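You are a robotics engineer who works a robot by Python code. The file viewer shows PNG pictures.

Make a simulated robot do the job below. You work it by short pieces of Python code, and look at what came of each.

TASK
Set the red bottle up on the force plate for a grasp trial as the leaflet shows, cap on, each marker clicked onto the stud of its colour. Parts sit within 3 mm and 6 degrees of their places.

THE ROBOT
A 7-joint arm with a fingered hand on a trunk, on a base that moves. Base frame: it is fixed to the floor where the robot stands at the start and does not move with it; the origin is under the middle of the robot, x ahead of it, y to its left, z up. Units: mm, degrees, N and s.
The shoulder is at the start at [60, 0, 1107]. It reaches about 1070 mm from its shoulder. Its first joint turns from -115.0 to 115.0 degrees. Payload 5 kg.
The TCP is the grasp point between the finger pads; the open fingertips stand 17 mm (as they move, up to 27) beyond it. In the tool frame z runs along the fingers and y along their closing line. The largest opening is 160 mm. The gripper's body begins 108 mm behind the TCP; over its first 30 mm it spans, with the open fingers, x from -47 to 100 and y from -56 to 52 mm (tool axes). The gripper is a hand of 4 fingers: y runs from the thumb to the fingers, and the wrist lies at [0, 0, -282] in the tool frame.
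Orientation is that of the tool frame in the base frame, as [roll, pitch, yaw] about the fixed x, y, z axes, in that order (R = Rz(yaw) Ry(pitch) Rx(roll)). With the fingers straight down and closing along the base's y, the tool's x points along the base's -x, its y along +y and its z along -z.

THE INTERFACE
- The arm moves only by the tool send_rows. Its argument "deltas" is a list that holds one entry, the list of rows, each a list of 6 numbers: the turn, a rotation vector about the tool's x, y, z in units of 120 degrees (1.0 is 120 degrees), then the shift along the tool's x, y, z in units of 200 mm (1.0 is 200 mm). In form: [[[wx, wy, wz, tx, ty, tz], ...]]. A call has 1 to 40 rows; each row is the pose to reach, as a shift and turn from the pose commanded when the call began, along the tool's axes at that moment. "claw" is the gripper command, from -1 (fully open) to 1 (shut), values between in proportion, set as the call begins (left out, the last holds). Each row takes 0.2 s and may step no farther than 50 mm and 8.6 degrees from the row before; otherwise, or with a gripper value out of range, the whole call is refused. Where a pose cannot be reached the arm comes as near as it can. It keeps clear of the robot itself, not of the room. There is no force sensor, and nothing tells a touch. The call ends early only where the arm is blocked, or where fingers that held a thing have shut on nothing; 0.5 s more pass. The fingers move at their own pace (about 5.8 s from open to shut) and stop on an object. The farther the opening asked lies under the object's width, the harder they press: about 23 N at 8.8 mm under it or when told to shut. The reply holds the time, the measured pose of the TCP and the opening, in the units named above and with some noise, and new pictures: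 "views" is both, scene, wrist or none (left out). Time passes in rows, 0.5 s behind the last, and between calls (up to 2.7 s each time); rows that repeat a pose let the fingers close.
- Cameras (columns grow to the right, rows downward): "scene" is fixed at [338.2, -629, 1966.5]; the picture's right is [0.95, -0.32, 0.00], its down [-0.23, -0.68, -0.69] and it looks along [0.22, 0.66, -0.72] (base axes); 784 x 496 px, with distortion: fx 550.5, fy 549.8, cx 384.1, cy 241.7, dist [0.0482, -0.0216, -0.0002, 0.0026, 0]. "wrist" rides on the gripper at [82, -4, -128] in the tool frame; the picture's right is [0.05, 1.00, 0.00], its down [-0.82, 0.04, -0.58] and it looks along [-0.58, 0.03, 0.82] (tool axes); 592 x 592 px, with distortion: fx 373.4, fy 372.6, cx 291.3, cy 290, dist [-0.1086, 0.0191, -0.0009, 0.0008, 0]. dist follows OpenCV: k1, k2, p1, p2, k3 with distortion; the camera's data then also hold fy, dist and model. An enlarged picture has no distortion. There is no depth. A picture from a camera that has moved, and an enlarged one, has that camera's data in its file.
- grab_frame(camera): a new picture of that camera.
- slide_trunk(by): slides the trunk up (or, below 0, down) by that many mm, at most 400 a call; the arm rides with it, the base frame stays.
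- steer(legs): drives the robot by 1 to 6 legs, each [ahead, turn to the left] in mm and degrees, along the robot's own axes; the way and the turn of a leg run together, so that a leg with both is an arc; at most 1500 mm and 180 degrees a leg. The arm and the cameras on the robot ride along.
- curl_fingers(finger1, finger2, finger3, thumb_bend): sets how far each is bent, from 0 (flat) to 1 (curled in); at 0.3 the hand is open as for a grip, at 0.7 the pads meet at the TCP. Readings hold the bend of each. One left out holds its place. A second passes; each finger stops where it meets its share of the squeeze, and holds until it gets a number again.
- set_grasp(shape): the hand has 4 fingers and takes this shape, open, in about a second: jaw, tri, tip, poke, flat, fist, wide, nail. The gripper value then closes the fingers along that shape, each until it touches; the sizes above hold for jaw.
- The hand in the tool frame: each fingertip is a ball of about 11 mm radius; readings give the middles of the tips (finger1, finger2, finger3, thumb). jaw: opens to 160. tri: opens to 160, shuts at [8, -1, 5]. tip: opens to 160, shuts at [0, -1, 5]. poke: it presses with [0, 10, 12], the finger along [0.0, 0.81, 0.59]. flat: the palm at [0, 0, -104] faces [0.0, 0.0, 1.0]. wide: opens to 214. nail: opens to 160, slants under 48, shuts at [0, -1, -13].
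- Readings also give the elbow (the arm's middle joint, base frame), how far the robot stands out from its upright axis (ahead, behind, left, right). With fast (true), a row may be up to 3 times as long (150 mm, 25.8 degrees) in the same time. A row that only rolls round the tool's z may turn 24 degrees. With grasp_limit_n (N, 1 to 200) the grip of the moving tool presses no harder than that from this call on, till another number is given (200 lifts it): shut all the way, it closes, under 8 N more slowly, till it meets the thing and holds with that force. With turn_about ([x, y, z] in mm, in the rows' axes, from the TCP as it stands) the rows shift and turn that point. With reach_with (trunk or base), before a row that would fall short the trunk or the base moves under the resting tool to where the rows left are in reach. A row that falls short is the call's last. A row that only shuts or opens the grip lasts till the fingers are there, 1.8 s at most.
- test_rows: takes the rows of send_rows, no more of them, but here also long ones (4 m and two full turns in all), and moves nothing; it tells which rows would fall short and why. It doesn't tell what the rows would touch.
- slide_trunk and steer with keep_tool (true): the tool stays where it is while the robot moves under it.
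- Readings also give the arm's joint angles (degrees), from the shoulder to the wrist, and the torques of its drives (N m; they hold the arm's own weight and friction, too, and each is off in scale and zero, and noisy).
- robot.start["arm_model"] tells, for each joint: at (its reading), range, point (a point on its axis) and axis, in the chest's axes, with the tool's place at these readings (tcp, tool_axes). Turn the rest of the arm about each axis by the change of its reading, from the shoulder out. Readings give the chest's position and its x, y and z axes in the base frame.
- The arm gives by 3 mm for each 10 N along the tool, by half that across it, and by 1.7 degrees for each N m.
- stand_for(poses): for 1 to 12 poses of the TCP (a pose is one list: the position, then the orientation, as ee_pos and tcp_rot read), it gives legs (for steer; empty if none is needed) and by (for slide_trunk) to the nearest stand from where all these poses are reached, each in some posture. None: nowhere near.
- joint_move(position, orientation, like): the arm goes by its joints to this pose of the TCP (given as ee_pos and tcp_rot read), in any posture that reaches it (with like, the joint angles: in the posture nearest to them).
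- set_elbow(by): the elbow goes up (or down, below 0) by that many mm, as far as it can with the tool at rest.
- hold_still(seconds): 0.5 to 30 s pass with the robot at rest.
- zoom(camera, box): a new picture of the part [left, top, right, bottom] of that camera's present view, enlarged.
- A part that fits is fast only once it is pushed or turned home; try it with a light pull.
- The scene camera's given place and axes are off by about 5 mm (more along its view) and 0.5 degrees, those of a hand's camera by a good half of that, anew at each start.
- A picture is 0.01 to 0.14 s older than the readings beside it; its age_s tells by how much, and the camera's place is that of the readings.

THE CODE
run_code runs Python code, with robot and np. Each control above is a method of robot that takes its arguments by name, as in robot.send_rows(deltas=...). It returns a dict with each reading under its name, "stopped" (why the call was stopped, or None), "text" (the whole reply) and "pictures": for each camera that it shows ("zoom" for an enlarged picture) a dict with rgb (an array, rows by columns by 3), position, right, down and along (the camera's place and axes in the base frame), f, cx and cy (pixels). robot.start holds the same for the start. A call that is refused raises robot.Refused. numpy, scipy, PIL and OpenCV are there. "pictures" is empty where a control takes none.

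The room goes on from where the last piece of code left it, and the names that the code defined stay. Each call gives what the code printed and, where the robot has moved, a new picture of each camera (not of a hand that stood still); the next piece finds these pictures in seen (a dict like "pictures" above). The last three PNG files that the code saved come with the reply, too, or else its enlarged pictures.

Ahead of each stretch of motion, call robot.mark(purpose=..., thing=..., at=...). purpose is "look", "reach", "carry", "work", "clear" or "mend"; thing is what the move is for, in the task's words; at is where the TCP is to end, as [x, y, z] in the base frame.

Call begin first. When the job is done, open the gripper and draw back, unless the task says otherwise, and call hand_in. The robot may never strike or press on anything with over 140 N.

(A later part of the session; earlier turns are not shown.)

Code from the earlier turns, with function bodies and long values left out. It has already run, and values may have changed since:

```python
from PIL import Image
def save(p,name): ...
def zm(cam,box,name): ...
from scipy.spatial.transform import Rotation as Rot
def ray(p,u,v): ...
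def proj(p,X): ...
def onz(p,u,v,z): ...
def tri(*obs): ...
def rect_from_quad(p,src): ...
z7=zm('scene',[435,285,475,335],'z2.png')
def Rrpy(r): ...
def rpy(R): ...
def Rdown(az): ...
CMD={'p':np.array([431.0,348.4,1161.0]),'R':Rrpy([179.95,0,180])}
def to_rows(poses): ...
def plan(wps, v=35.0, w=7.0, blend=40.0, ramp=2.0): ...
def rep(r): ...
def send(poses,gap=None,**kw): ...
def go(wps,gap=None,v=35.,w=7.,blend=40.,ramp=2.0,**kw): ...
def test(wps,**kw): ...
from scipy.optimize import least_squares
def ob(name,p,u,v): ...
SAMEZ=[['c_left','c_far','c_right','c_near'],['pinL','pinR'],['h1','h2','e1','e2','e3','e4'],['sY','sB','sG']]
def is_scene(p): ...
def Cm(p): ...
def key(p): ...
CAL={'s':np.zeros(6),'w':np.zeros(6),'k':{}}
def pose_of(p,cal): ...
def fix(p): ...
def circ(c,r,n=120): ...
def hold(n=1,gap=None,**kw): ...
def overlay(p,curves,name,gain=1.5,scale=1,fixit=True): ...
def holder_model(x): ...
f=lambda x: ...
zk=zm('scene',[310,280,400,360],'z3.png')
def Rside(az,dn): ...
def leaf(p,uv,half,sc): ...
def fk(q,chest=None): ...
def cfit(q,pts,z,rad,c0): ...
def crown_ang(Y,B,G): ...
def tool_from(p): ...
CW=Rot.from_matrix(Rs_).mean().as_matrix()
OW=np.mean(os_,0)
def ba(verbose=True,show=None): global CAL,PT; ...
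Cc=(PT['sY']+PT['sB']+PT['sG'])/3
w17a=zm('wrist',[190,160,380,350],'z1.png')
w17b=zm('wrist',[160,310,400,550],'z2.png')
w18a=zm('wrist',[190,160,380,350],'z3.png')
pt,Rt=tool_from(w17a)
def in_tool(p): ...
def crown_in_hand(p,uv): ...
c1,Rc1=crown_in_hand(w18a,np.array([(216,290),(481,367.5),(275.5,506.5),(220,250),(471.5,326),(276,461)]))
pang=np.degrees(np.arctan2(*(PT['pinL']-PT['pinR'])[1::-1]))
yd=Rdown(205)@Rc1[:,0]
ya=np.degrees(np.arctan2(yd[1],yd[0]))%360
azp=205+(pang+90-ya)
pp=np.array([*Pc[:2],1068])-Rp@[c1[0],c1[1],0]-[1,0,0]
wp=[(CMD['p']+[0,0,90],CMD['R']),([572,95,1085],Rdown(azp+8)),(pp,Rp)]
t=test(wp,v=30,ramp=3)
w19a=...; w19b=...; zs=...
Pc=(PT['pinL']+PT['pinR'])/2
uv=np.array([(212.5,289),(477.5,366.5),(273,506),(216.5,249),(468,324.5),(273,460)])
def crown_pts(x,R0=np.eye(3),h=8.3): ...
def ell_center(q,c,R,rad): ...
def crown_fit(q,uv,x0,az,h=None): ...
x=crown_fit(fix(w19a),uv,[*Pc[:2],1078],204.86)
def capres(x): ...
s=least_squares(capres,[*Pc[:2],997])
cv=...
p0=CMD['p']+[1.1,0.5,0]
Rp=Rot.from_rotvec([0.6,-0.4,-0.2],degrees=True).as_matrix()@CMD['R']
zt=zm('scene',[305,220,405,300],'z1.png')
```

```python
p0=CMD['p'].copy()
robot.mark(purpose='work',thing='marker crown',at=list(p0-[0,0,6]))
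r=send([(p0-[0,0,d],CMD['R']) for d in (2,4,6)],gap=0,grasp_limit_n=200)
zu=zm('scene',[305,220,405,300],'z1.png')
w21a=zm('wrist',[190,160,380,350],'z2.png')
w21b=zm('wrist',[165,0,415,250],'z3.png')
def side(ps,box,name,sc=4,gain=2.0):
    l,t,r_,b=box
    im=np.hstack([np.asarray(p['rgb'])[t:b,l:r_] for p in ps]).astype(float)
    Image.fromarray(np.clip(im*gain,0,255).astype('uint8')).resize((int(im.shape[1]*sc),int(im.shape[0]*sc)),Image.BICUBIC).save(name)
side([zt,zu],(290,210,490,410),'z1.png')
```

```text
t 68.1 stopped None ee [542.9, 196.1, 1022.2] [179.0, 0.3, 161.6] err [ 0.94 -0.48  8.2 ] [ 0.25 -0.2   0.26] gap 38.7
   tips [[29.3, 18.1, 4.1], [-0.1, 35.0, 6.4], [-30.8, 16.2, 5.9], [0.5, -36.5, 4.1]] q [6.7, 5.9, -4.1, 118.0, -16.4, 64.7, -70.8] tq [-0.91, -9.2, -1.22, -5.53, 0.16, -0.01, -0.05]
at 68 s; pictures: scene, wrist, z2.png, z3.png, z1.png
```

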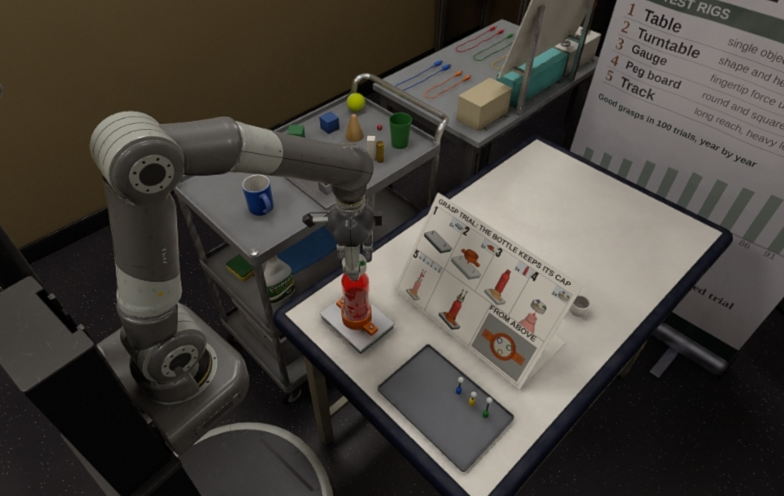

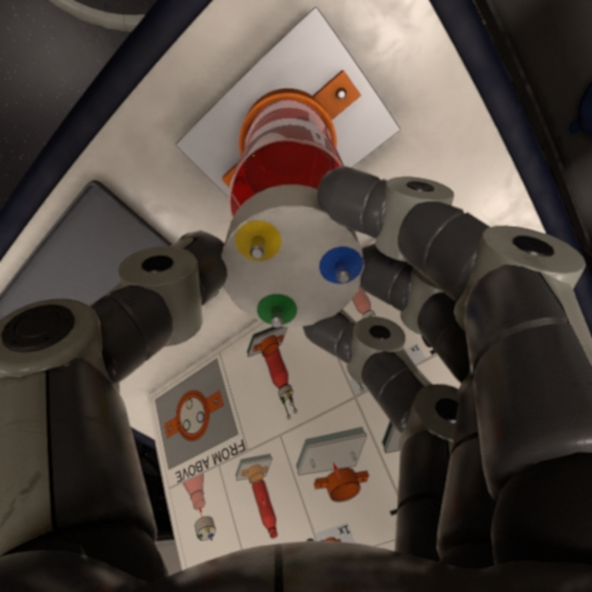

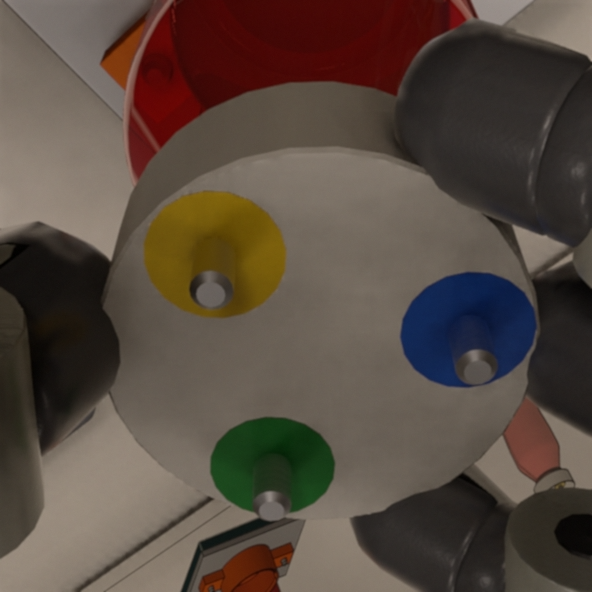

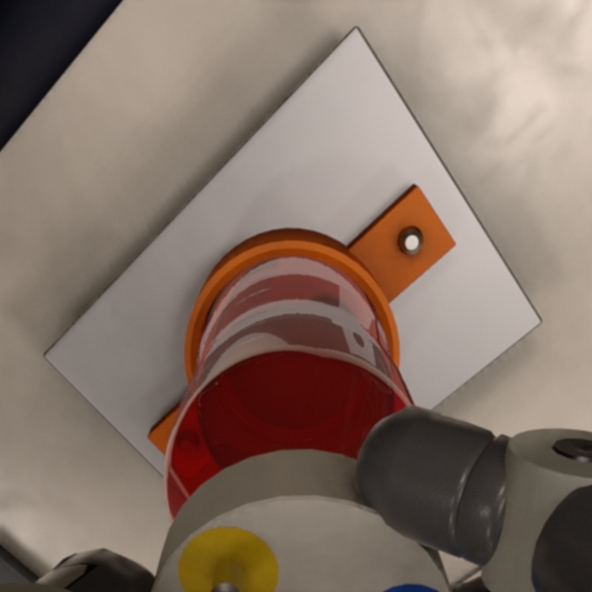

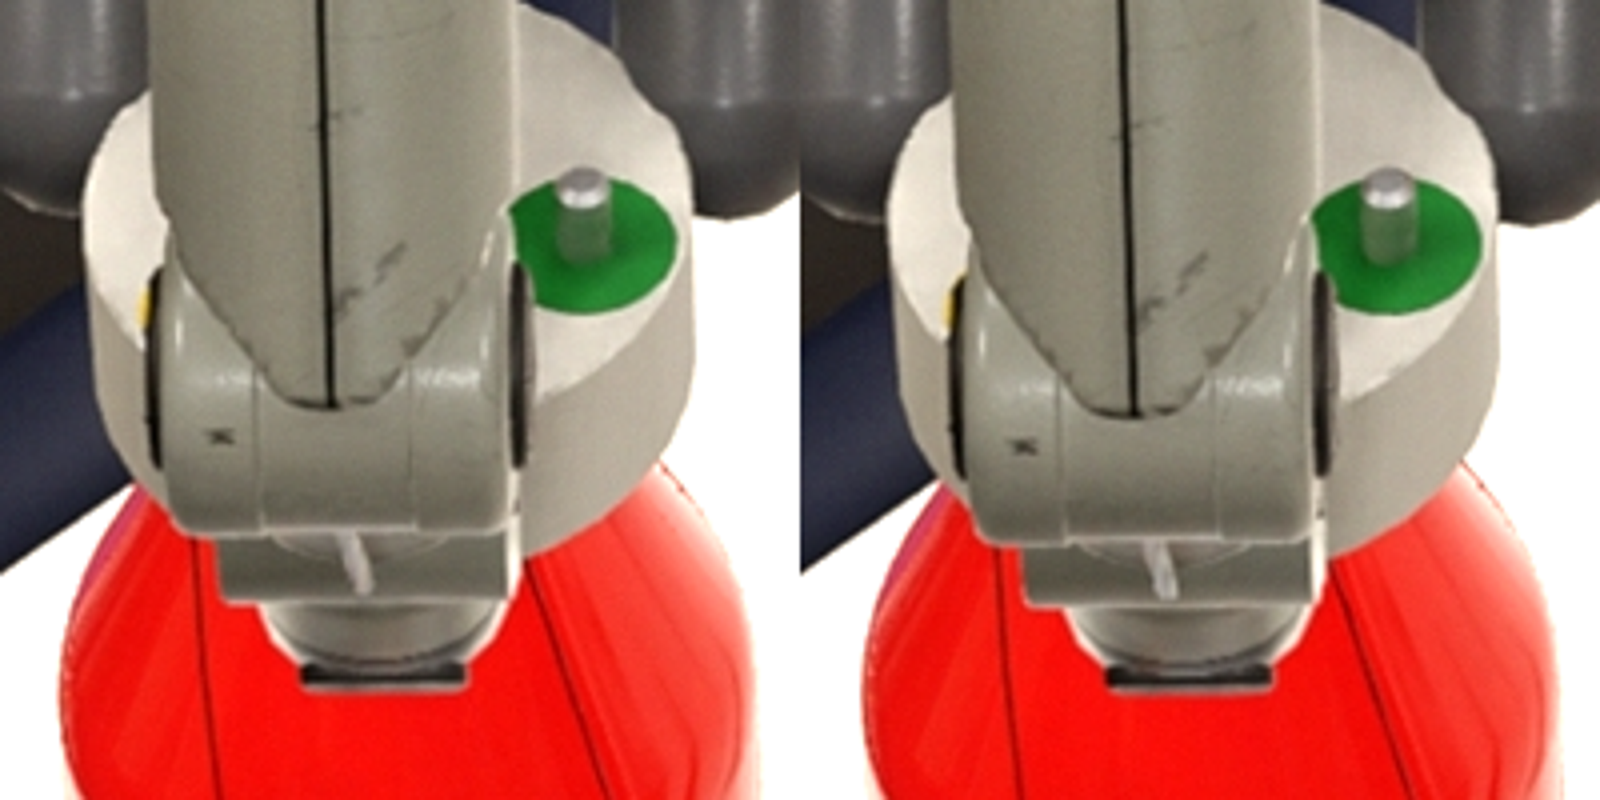

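```python
ob('pinL',w21b,412,243);ob('c_left',w21b,356,28);ob('c_near',w21b,45,355);ob('c_far',w21b,540,321)
ob('kG',w21a,271,511.5);ob('kG',zu,437,256);ob('kGd',w21a,272.5,466);ob('kGd',zu,437.5,271)
ba(show=['pinL','pinR','kG','kGd','c_left'])
Pc=(PT['pinL']+PT['pinR'])/2; pang=np.degrees(np.arctan2(*(PT['pinL']-PT['pinR'])[1::-1]))
uv=np.array([(210.5,295),(477.5,372),(271,511.5),(215,253.5),(468.5,329),(272.5,465)])
x=crown_fit(fix(w21a),uv,[*Pc[:2],1033],pang+90); print(Pc,pang)
Image.fromarray(leaf(z7,(400,235),80,7)).save('z1.png')
```

```text
cost 54.14328945383611 scene [-5.64 -3.03 -1.37 -0.09  0.22  0.26] [2.92 2.04 2.42 0.08 0.12 0.08] 
wrist [-0.86 -0.87  4.08  0.   -0.04  0.05] [0.69 0.61 1.04 0.08 0.07 0.09]
c_left [452.47 243.94 805.63] [0.72 0.71 0.95] [0.8, 1.5, 0.4, 0.5, 0.4, 0.2]
kG [ 557.61  185.64 1031.96] [0.72 0.65 1.05] [0.3, 0.6]
kGd [ 557.32  185.86 1023.04] [0.71 0.64 1.05] [0.3, 0.6]
pinL [515.86 247.86 824.63] [0.67 0.64 0.97] [0.5, 0.3, 0.3, 0.4, 0.5]
pinR [563.04 146.09 824.69] [0.62 0.62 0.97] [0.6, 0.3, 0.1, 0.4]
[ 541.31  196.77 1032.89    0.1     0.12    0.39    9.19] 0.3837903476686506
[539.45 196.98 824.66] 114.87127449202335
at 68 s; pictures: z1.png
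```

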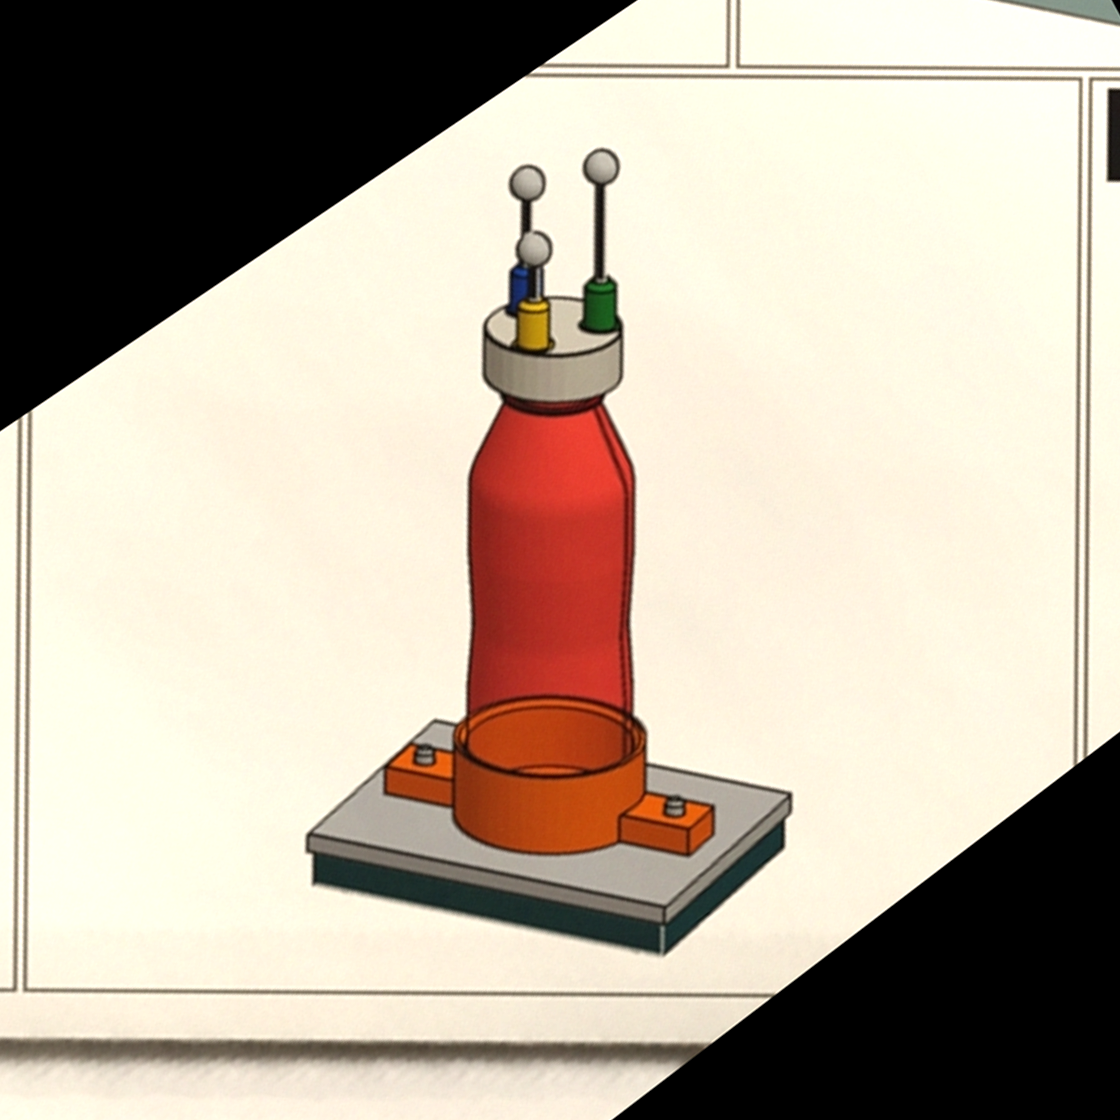

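```python
p0=CMD['p'].copy();R0=CMD['R'].copy()
robot.mark(purpose='clear',thing='marker crown',at=list(p0+[0,0,62]))
r=send([(p0+[-0.5,0,d],R0) for d in (5,7.5,8,8.5,11,20,36,52,62)],gap=90)
robot.mark(purpose='reach',thing='blue marker',at=[707,-71,895])
r=robot.set_grasp(shape='tip'); rep(r); print(r['text'])
zv=zm('scene',[305,220,405,300],'z1.png')
w22a=zm('wrist',[210,130,370,290],'z2.png')
w22b=zm('wrist',[165,0,415,250],'z3.png')
```

```text
t 70.3 stopped None ee [541.6, 194.7, 1076.7] [179.1, 0.2, 161.5] err [ 0.14 -1.88  0.7 ] [ 0.19 -0.08  0.16] gap 90.2
   tips [[30.0, 54.9, 6.0], [-0.3, 56.0, 6.1], [-30.4, 55.3, 6.4], [-0.6, -58.0, 4.4]] q [6.7, 2.1, -4.1, 113.5, -20.2, 75.1, -73.9] tq [-0.43, -16.28, -1.42, -12.74, 0.08, 0.34, -0.15]
t 71.2 stopped None ee [541.5, 194.6, 1076.3] [179.1, 0.1, 161.5] err [ 0.04 -1.98  0.3 ] [0.22 0.02 0.16] gap 159.9
   tips [[29.9, 122.0, -13.3], [-0.6, 90.2, 6.3], [-29.6, 121.9, -12.0], [0.0, -89.1, 6.1]] q [6.7, 2.2, -4.1, 113.5, -20.2, 75.1, -73.9] tq [-0.89, -17.48, -1.25, -12.47, 0.22, 0.21, -0.08]
time_s: 71.2
ee_pos: [541.5, 194.6, 1076.3]
tcp_rot: [179.1, 0.1, 161.5]
finger_gap: 159.9
shape: tip
bend: [0.04, 0.3, 0.03, 0.3]
fingertips: [[29.9, 122.0, -13.3], [-0.6, 90.2, 6.3], [-29.6, 121.9, -12.0], [0.0, -89.1, 6.1]]
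joint angles: [6.7, 2.2, -4.1, 113.5, -20.2, 75.1, -73.9]
joint torques: [-0.89, -17.48, -1.25, -12.47, 0.22, 0.21, -0.08]
elbow: [191.7, 71.9, 1492.1]
trunk travel left (down, up): [-716.0, 274.0]
robot x, y, heading: [84.6, 23.8, 29.7]
stands out: [611.0, 302.0, 345.0, 345.0]
chest position: [86.2, 22.7, 1106.4]
chest axes: [[0.8675, 0.4974, 0.0], [-0.4974, 0.8675, 0.0], [0.0, 0.0001, 1.0]]
at 71 s; pictures: scene, wrist, z1.png, z2.png, z3.png
```

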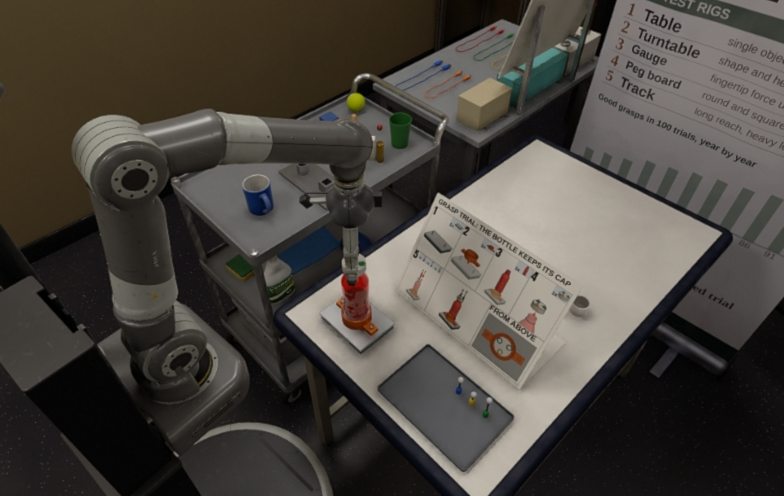

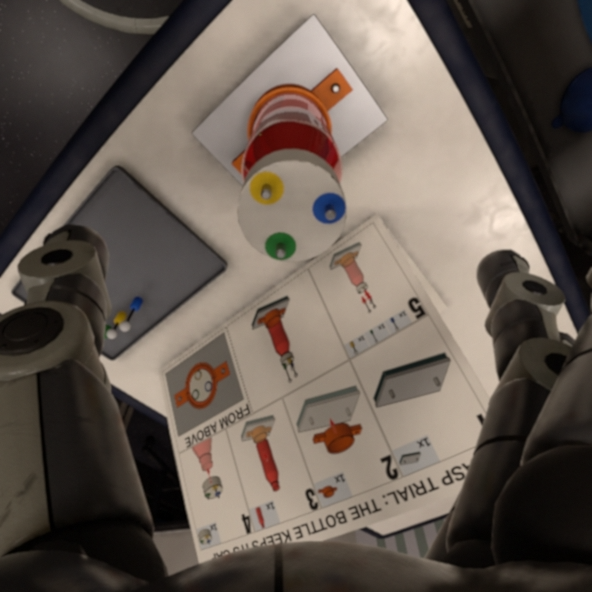

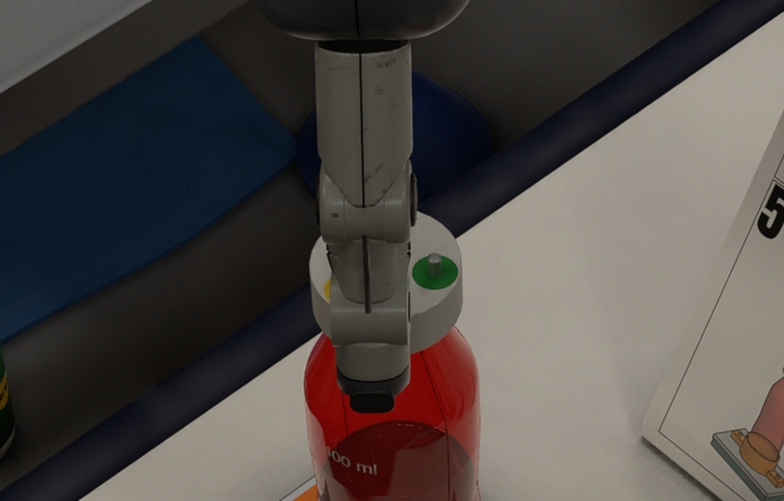

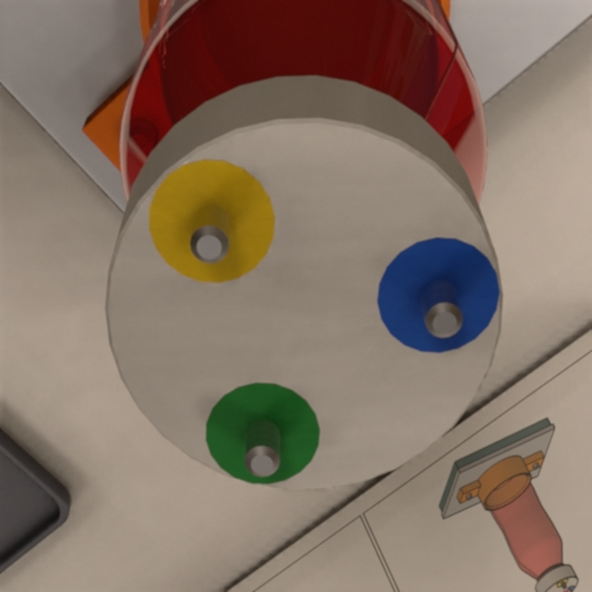

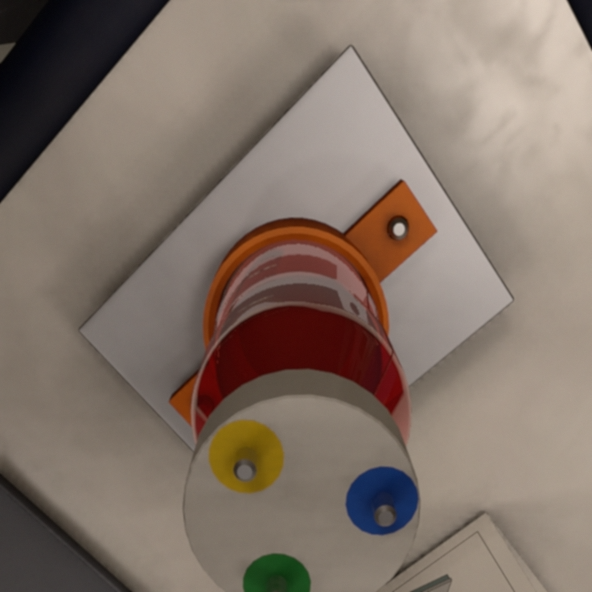

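```python
ob('pinL',w22b,399.5,229.5);ob('c_left',w22b,350.5,46.5);ob('c_near',w22b,81,328.5);ob('c_far',w22b,512,299)
ob('mG',w22a,262.5,464);ob('mG',zv,434.5,257);ob('mGd',w22a,263,434);ob('mGd',zv,435,272)
ba(show=['pinL','pinR','mG','mGd','bB','bY','bG'])
Pc=(PT['pinL']+PT['pinR'])/2; pang=np.degrees(np.arctan2(*(PT['pinL']-PT['pinR'])[1::-1]))
xc=crown_fit(fix(w22a),np.array([(209,248),(444.5,323.5),(262.5,464),(212,220),(438.5,294.5),(263,433)]),[*Pc[:2],1033],pang+90)
ST=crown_pts(xc,Rot.from_euler('z',pang+90,degrees=True).as_matrix(),9.2)[0]; print(Pc,ST)
# how far the nail stands out (side view from the holder's seating)
R_=Rrpy([179.6,-0.1,115.1]);p_=np.array([543.4,199.3,835.0])
for (u,v),xx in (((306,305),-8),((278.5,282.5),8)):
    o,d=ray(fix(zk),u,v);o=R_.T@(o-p_);d=R_.T@d;print('nail',o+d*(xx-o[0])/d[0])
Rg=Rot.from_rotvec([-0.3,0.1,-0.1],degrees=True).as_matrix()@Rdown(161)
ph=np.array([*PT['bB'][:2],888])-[1.5,0,0]
wp=[([590,110,1070],Rg),(ph+[-10,12,30],Rg),(ph,Rg)]
t=test(wp,v=24,ramp=2.5)
if 'every row is in reach' in t['text']:
    robot.mark(purpose='reach',thing='blue marker',at=list(ph))
    r=go(wp,gap=34,v=24,ramp=2.5)
    zw=zm('scene',[425,348,515,428],'z1.png')
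    w23a=zm('wrist',[170,130,410,370],'z2.png')
    zx=zm('scene',[305,220,405,300],'z3.png')
```

```text
cost 58.473989112941936 scene [-5.12 -3.35 -1.3  -0.1   0.2   0.27] [2.84 2.03 2.41 0.08 0.11 0.08] 
wrist [-0.88 -0.88  4.09 -0.   -0.05  0.04] [0.69 0.61 1.04 0.08 0.07 0.09]
bB [707.22 -70.42 840.89] [0.69 0.64 0.99] [0.4, 0.2, 0.3, 0.3, 0.2]
bG [ 740.8  -143.3   854.81] [0.79 0.71 1.03] [0.1, 0.8, 0.4]
bY [ 724.14 -106.81  826.7 ] [0.72 0.67 1.01] [0.3, 0.3, 0.3, 0.2, 0.6, 0.5]
mG [ 556.77  185.59 1031.73] [0.72 0.65 1.08] [0.3, 0.5]
mGd [ 556.58  185.67 1023.28] [0.71 0.65 1.08] [0.0, 0.1]
pinL [515.95 247.9  824.63] [0.67 0.63 0.96] [0.6, 0.3, 0.4, 0.4, 0.5, 0.6]
pinR [563.11 146.11 824.68] [0.62 0.62 0.96] [0.6, 0.2, 0.2, 0.4]
[ 540.16  196.6  1033.69    0.25    0.03    0.77    9.07] 0.6998499325987382
[539.53 197.01 824.66] [[ 523.03  188.38 1033.66]
 [ 541.6   215.55 1033.77]
 [ 555.84  185.88 1033.64]
 [ 523.02  188.42 1024.46]
 [ 541.6   215.59 1024.57]
 [ 555.84  185.92 1024.44]]
nail [ -8.   -62.66  11.77]
nail [  8.   -63.42  11.93]
18 every row is in reach
fingertips at the last pose, as now bent (base frame): [[719.0, 55.0, 900.0], [737.0, 15.0, 881.0], [776.0, 36.0, 899.0], [679.0, -154.0, 882.0]]
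t 75.3 stopped None ee [705.2, -70.6, 886.3] [-179.9, 0.0, 161.1] err [-0.52 -0.18 -1.7 ] [ 0.21 -0.07  0.2 ] gap 33.8
   tips [[29.7, 124.3, -15.0], [-0.1, 27.0, 7.6], [-30.3, 119.7, -10.3], [0.2, -30.2, 3.8]] q [31.8, 36.8, -13.7, 95.1, -4.8, 57.8, -106.5] tq [-1.06, -30.72, -3.79, -11.1, 0.19, 0.27, -0.03]
at 75 s; pictures: scene, wrist, z1.png, z2.png, z3.png
```

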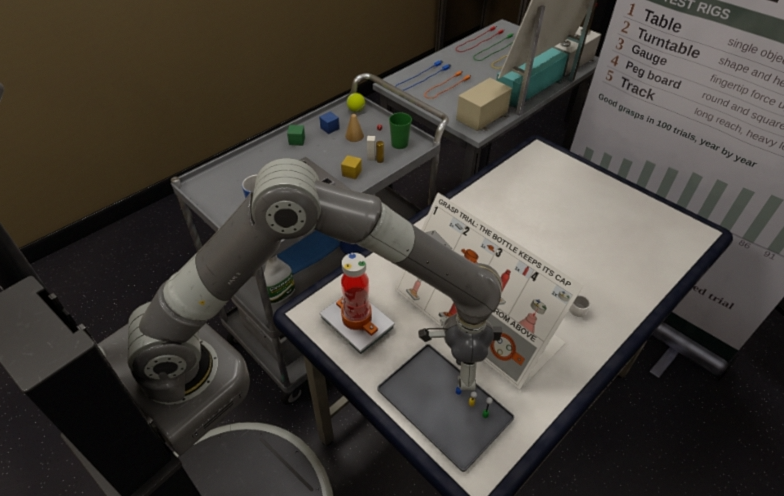

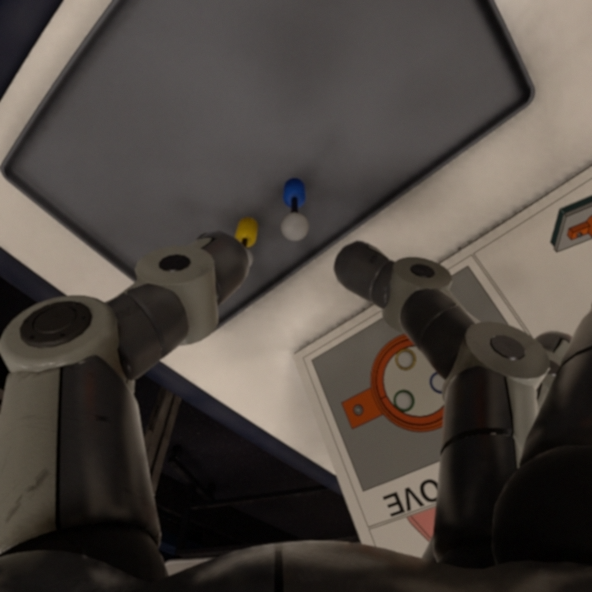

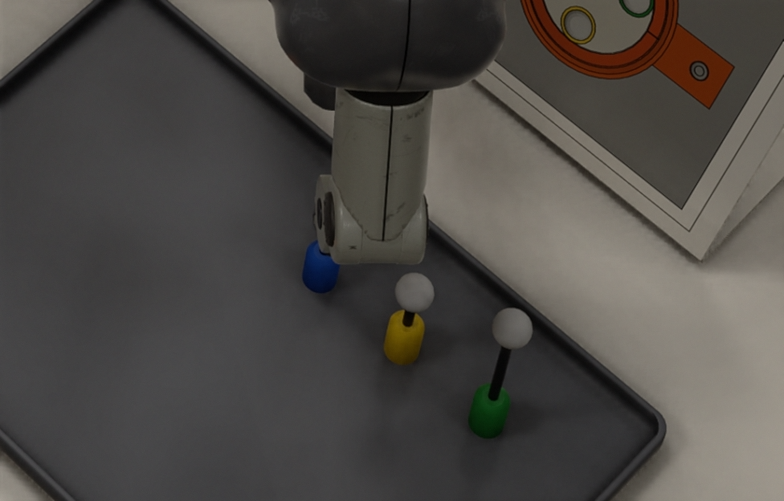

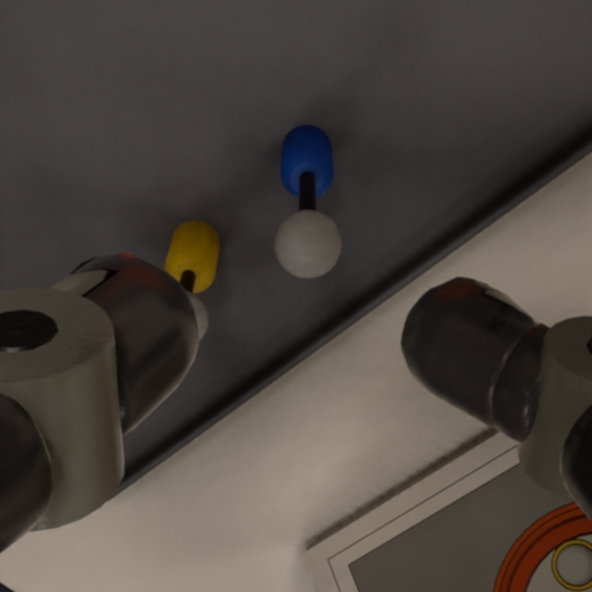

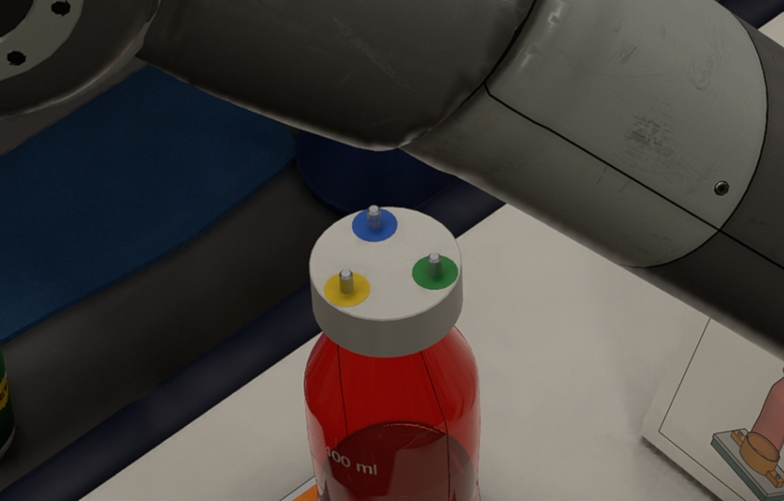

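```python
ob('bB',w23a,308,244)
ob('mY',w22a,209,248);ob('mY',zx,346.5,273);ob('mB',w22a,444.5,323.5);ob('mB',zx,374,209.5)
ob('mYd',w22a,212,221);ob('mYd',zx,347.5,288);ob('mBd',w22a,438.5,295.5);ob('mBd',zx,374.5,224.5)
SAMEZ+= [['mY','mB','mG'],['mYd','mBd','mGd']]
ba(show=['mY','mB','mG','mYd','mBd','mGd','bB','bY','bG'])
pt,Rt=tool_from(w23a);print('off',pt-CMD['p'],Rot.from_matrix(Rt@CMD['R'].T).as_rotvec(degrees=True))
def sph(q,c,rad,n=60):
    o=np.array(q['position']);d=np.array(c)-o;L=np.linalg.norm(d);d/=L;e1=np.cross(d,[0.3,0.5,0.8]);e1/=np.linalg.norm(e1);e2=np.cross(d,e1);a=np.linspace(0,2*np.pi,n)
    return np.array(c)-d*rad*rad/L+rad*np.sqrt(1-(rad/L)**2)*(np.outer(np.cos(a),e1)+np.outer(np.sin(a),e2))
q=in_tool(w23a)
overlay(q,[sph(q,[0,27.3,6.3],11),sph(q,[0,-29.9,4],11)],'z1.png',gain=3,scale=1.6,fixit=False)
q=fix(w17b)
overlay(w17b,[circ([*PT[k][:2],z],r_,40) for k in ('bB','bY','bG') for z,r_ in ((784.7,6.5),(802.7,6.5),(805.7,4))]+[sph(q,PT[k],7) for k in ('bB','bY','bG')],'z2.png',gain=2.5,scale=2)
```

```text
cost 61.98732903595508 scene [-6.34 -4.08 -1.76 -0.13  0.25  0.21] [2.73 2.   2.21 0.08 0.11 0.07] 
wrist [-1.09 -0.77  4.35  0.01 -0.02  0.01] [0.66 0.6  1.   0.08 0.07 0.09]
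bB [707.56 -70.3  840.69] [0.65 0.6  0.98] [0.4, 0.3, 0.3, 0.3, 0.2, 0.1]
bG [ 741.19 -143.2   854.63] [0.75 0.66 1.01] [0.1, 0.9, 0.4]
bY [ 724.51 -106.7   826.5 ] [0.68 0.62 1.  ] [0.4, 0.3, 0.3, 0.2, 0.6, 0.5]
mB [ 542.45  215.33 1032.05] [0.69 0.66 1.05] [0.3, 0.7]
mBd [ 542.14  215.44 1023.54] [0.68 0.66 1.04] [0.1, 0.1]
mG [ 556.64  185.56 1032.06] [0.7  0.64 1.04] [0.4, 0.7]
mGd [ 556.48  185.63 1023.55] [0.69 0.64 1.03] [0.1, 0.2]
mY [ 523.8   188.03 1032.1 ] [0.68 0.66 1.04] [0.1, 0.3]
mYd [ 523.45  188.22 1023.57] [0.68 0.66 1.04] [0.5, 1.1]
off [ 1.11 -0.43 -2.67] [0.14 0.01 0.15]
at 75 s; pictures: z1.png, z2.png
```

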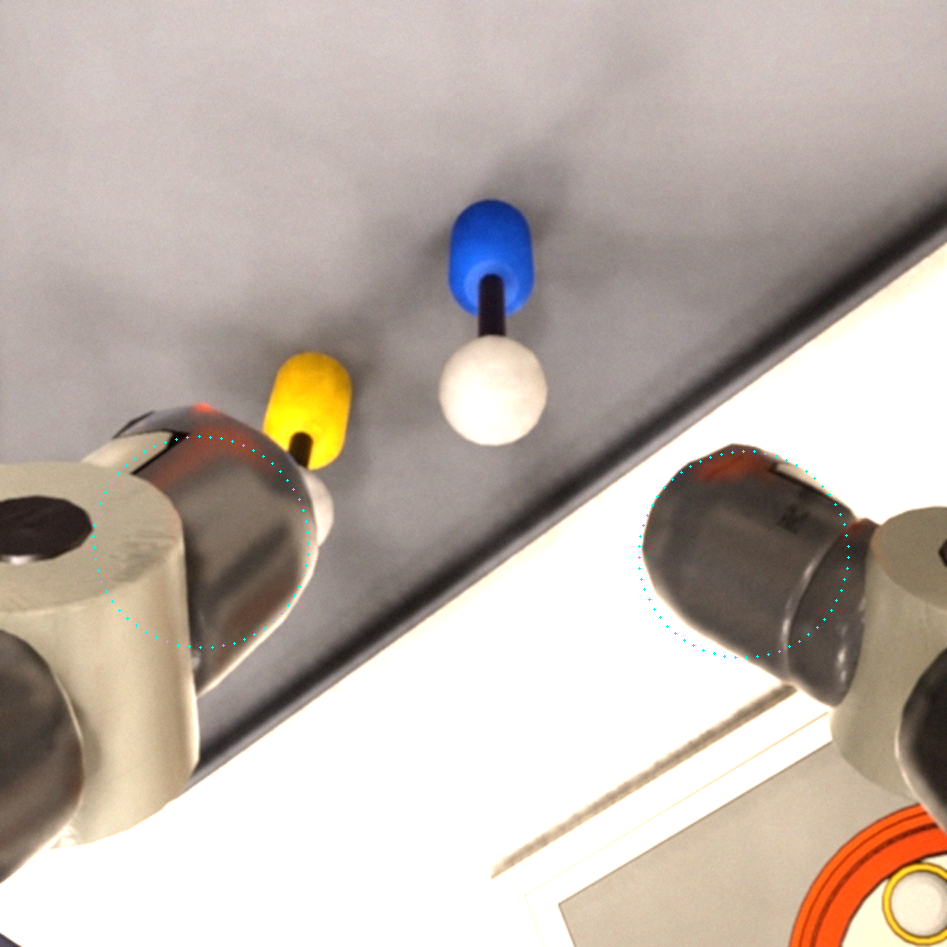

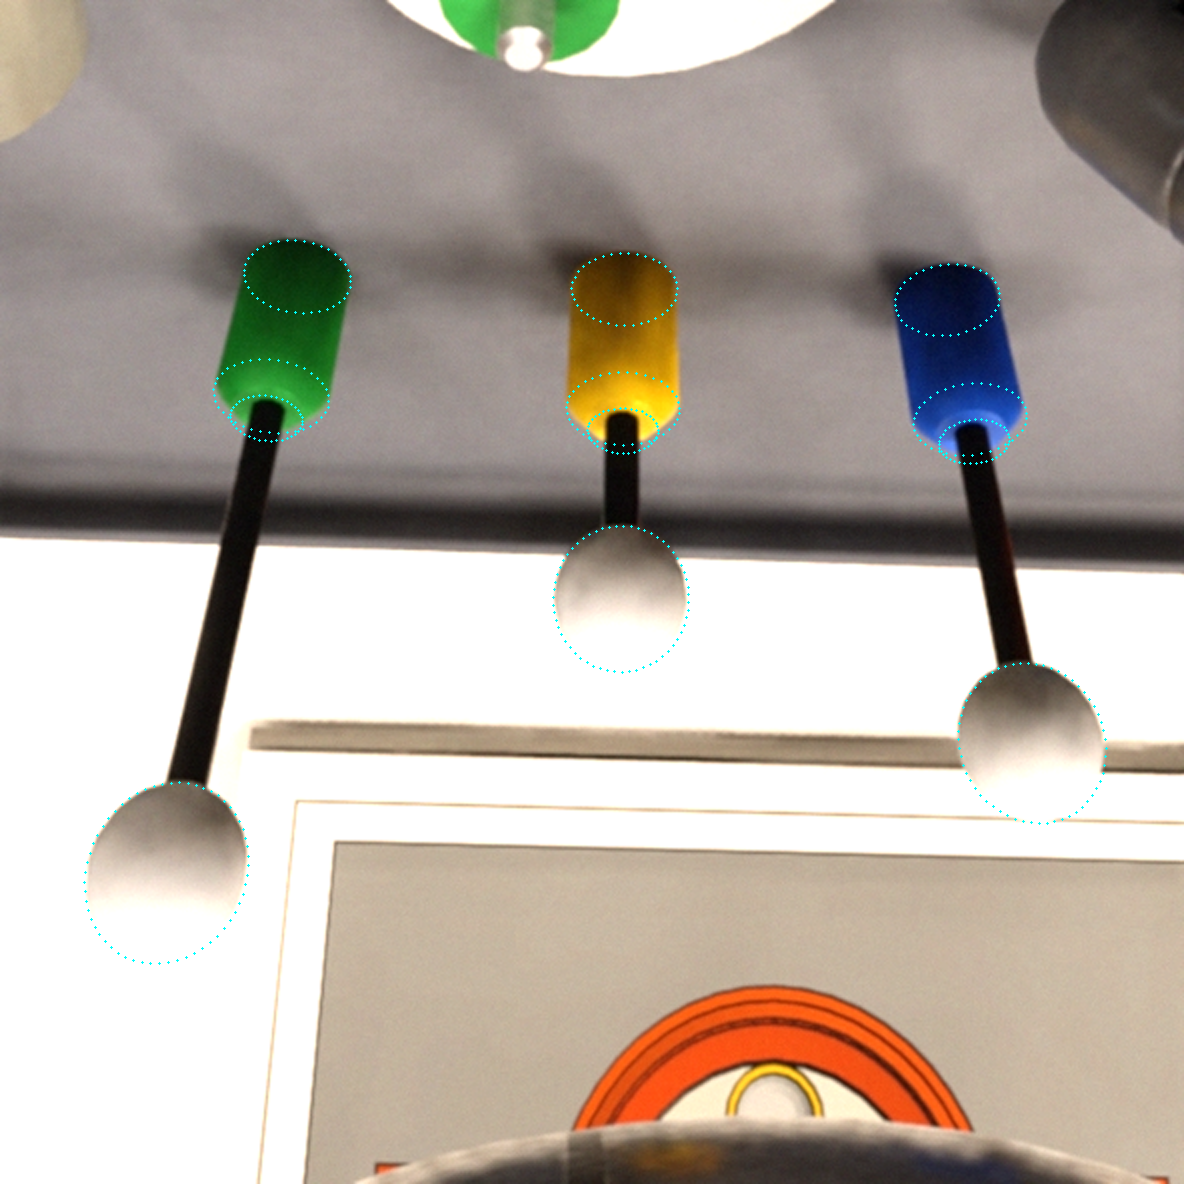

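```python
ZT=784.6
def Rpinch(az,tilt=2.0): return Rdown(az)@Rot.from_euler('x',-tilt,degrees=True).as_matrix()
print(Rpinch(161)@[0,17,6.3],Rpinch(161)@[0,-19,4])
Rc=Rot.from_rotvec([-0.2,0.05,-0.15],degrees=True).as_matrix()
Rg=Rpinch(161); pg=np.array([*PT['bB'][:2],ZT+14.8])-Rg@[0,-0.4,5.1]-[0.4,-0.3,-1.8]
print(pg)
robot.mark(purpose='reach',thing='blue marker',at=list(pg))
r=go([(pg+[0,0,55],Rc@Rg),(pg,Rc@Rg)],v=12)
w24a=zm('wrist',[170,200,410,440],'z2.png')
zy=zm('scene',[425,348,515,428],'z1.png')
q=in_tool(w24a)
def mk_curves(q,base,ax,hb):
    ax=np.array(ax)/np.linalg.norm(ax);e1=np.cross(ax,[0.1,1,0.1]);e1/=np.linalg.norm(e1);e2=np.cross(ax,e1);a=np.linspace(0,2*np.pi,40)
    return [base+ax*h+r_*(np.outer(np.cos(a),e1)+np.outer(np.sin(a),e2)) for h,r_ in ((0,6.5),(17,6.5),(20,3.5))]+[sph(q,base+ax*hb,7)]
axt=Rg.T@[0,0,1]; bt=np.array([0,-0.4,5.1])-14.8*axt
overlay(q,mk_curves(q,bt,axt,56),'z2.png',gain=2.5,scale=1.6,fixit=False)
```

```text
[ 5.6  16.27 -5.7 ] [ -6.14 -17.82  -4.66]
[707.23 -69.79 806.31]
t 77.4 stopped None ee [708.4, -69.8, 804.8] [178.0, 0.1, 161.0] err [ 1.17 -0.01 -1.51] [ 0.17 -0.14  0.15] gap 33.8
   tips [[29.7, 124.3, -15.0], [-0.1, 27.0, 7.6], [-30.3, 119.7, -10.3], [0.2, -30.2, 3.8]] q [35.2, 44.3, -10.2, 95.5, 1.3, 47.9, -106.7] tq [-0.56, -33.13, -3.29, -9.12, 0.27, 0.28, -0.07]
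at 77 s; pictures: scene, wrist, z1.png, z2.png
```

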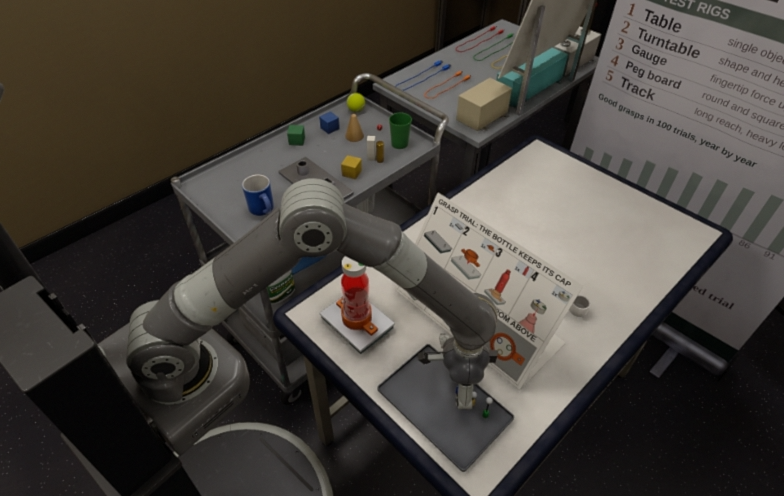

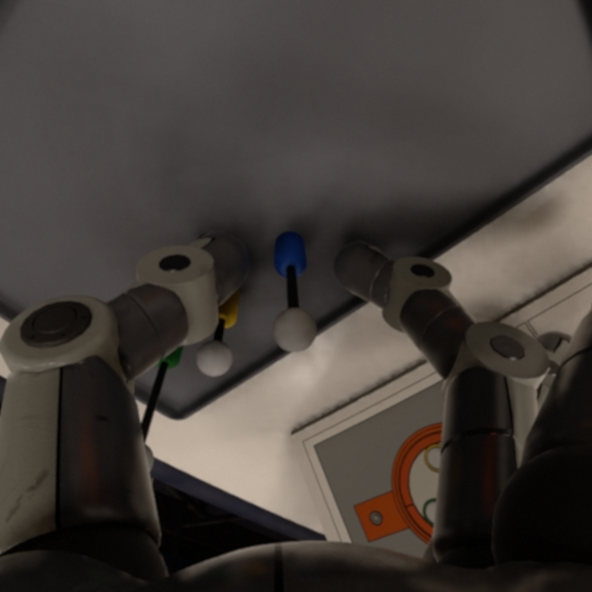

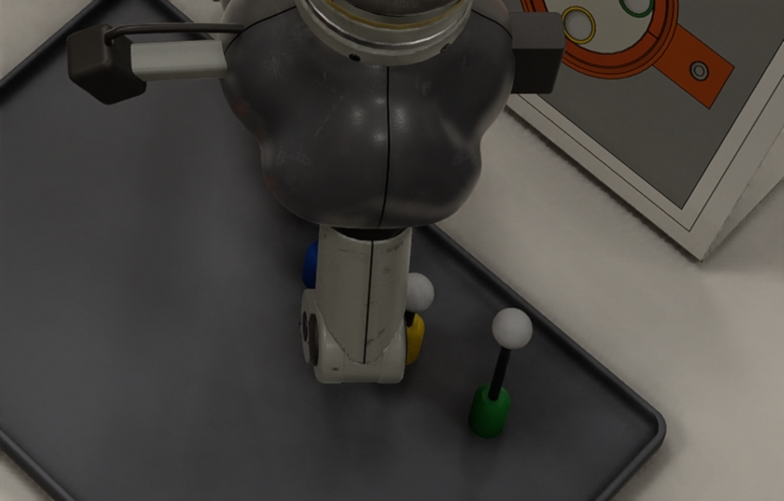

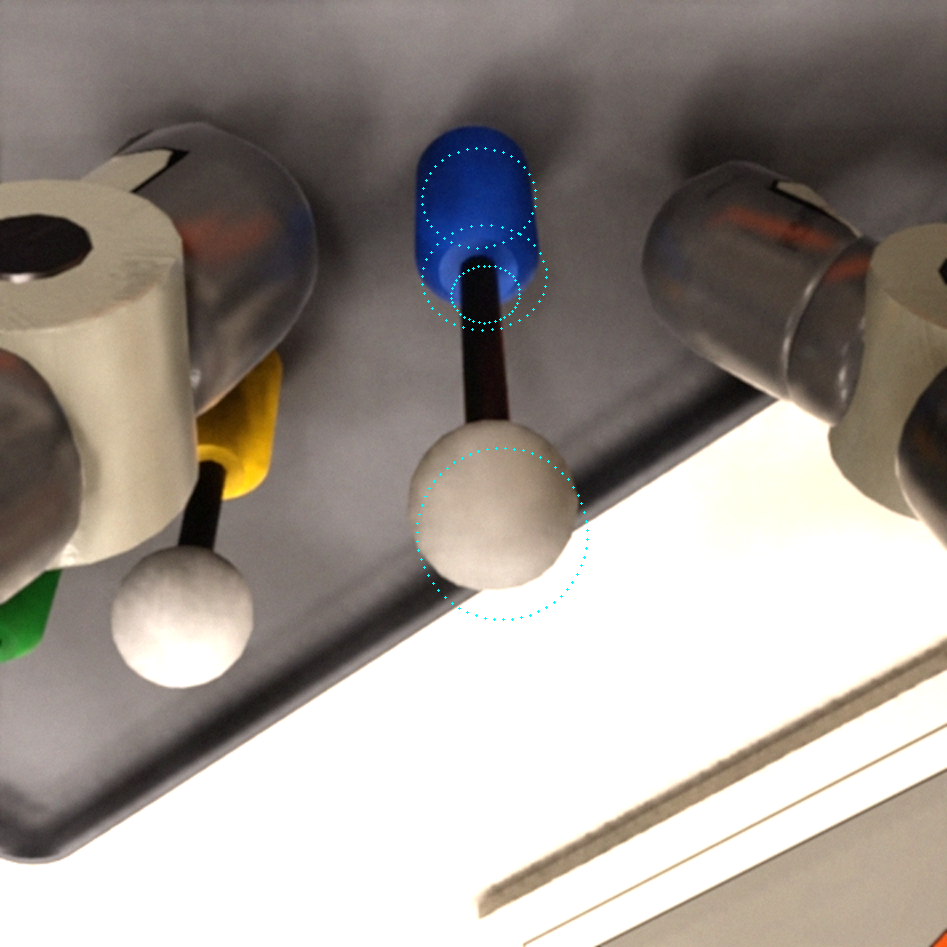

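```python
from scipy.ndimage import map_coordinates, gaussian_filter
def edge_pts(p,uv,nrm,span=6):
    im=np.asarray(p['rgb']).astype(float); im=np.stack([gaussian_filter(im[...,k],0.8) for k in range(3)],-1)
    t=np.arange(-span,span+.01,0.25); out=[];st=[]
    for a,n in zip(uv,nrm):
        P=a+np.outer(t,n); v=np.stack([map_coordinates(im[...,k],[P[:,1],P[:,0]],order=1,mode='nearest') for k in range(3)],1)
        g=np.linalg.norm(v[4:]-v[:-4],axis=1); i=int(np.argmax(g)); lo,hi=max(0,i-5),min(len(g),i+6); w=np.maximum(g[lo:hi]-0.6*g[i],1e-9)
        out.append(a+n*(t[2:-2][lo:hi]@w/w.sum())); st.append(g[i])
    return np.array(out),np.array(st)
def ball(p,u,v,rad,thr=2.5):
    # centre pixel and range of a 14 mm ball
    q=dict(p);q.update(position=np.zeros(3),right=np.array([1.,0,0]),down=np.array([0,1.,0]),along=np.array([0,0,1.]))
    d=ray(q,u,v)[1]; c=d*7*p['f']/rad/d[2]
    for span in (6,3):
        uv=proj(q,sph(q,c,7,73)[:-1]); n=uv-uv.mean(0); n/=np.linalg.norm(n,axis=1)[:,None]
        e,st=edge_pts(p,uv,n,span); D=np.array([ray(q,*x)[1] for x in e[st>thr]])
        s=least_squares(lambda c:np.linalg.norm(np.cross(D,c),axis=1)-7,c,loss='cauchy',f_scale=0.08); c=s.x
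    return (*proj(q,c)[0],np.linalg.norm(c),np.median(np.abs(s.fun)))
b1=ball(w24a,308.5,315,53);b2=ball(w24a,113.5,385,44);b0=ball(w23a,308,244,33);print(b1,b2,b0)
ob('bB',w24a,*b1[:2]);ob('bY',w24a,*b2[:2])
ba(show=['bB','bY','bG'])
pt,Rt=tool_from(w24a);print('tool',pt,'off',pt-CMD['p'])
print('range',np.linalg.norm(PT['bB']-fix(w24a)['position']),np.linalg.norm(PT['bY']-fix(w24a)['position']),np.linalg.norm(PT['bB']-fix(w23a)['position']))
print('sleeve at grip height in tool',Rt.T@(PT['bB']-[0,0,56-14.8]-pt))
```

```text
(np.float64(307.22761268157564), np.float64(315.1038404669323), np.float64(118.37257983504453), np.float64(0.030095934156028292)) (np.float64(113.8042745349926), np.float64(384.3641247420795), np.float64(149.35407653559477), np.float64(0.033792004767213335)) (np.float64(307.78387357554163), np.float64(244.22765884981817), np.float64(190.6276674496637), np.float64(0.036762512560035265))
cost 63.457756428507416 scene [-5.85 -4.09 -1.19 -0.13  0.24  0.2 ] [2.7  2.   2.13 0.08 0.11 0.07] 
wrist [-1.22 -0.59  4.61  0.02  0.    0.  ] [0.63 0.59 0.99 0.08 0.07 0.09]
bB [707.78 -70.09 840.51] [0.64 0.56 0.97] [0.4, 0.4, 0.2, 0.3, 0.2, 0.1, 0.2]
bG [ 741.43 -142.98  854.45] [0.73 0.63 1.  ] [0.1, 0.9, 0.4]
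bY [ 724.74 -106.5   826.34] [0.66 0.6  0.98] [0.4, 0.4, 0.4, 0.2, 0.6, 0.6, 0.1]
tool [710.07 -69.7  805.44] off [ 2.84  0.09 -0.87]
range 117.70317126507115 148.45895412223987 186.54028277170156
sleeve at grip height in tool [ 2.05 -1.32  6.09]
at 77 s; pictures: none, as the robot has not moved
```

```python
pg=CMD['p']+CMD['R']@[1.8,-0.7,0.5]
robot.mark(purpose='reach',thing='blue marker',at=list(pg))
r=send([(pg,CMD['R'])]*2,gap=0,grasp_limit_n=7)
w25a=zm('wrist',[170,200,410,440],'z2.png')
q=in_tool(w25a)
overlay(q,mk_curves(q,bt,axt,56),'z2.png',gain=2.5,scale=1.6,fixit=False)
```

```text
t 78.3 stopped None ee [708.4, -68.5, 803.8] [178.0, 0.1, 161.0] err [ 3.09  1.35 -1.99] [ 0.17 -0.14  0.15] gap 13.2
   tips [[29.7, 124.3, -15.0], [-0.2, 15.1, 7.6], [-30.3, 119.7, -10.3], [0.3, -19.8, 4.1]] q [35.2, 44.1, -10.1, 95.9, 1.4, 47.6, -106.7] tq [-1.03, -32.02, -3.64, -9.67, 0.13, 0.35, -0.08]
at 78 s; pictures: scene, wrist, z2.png
```

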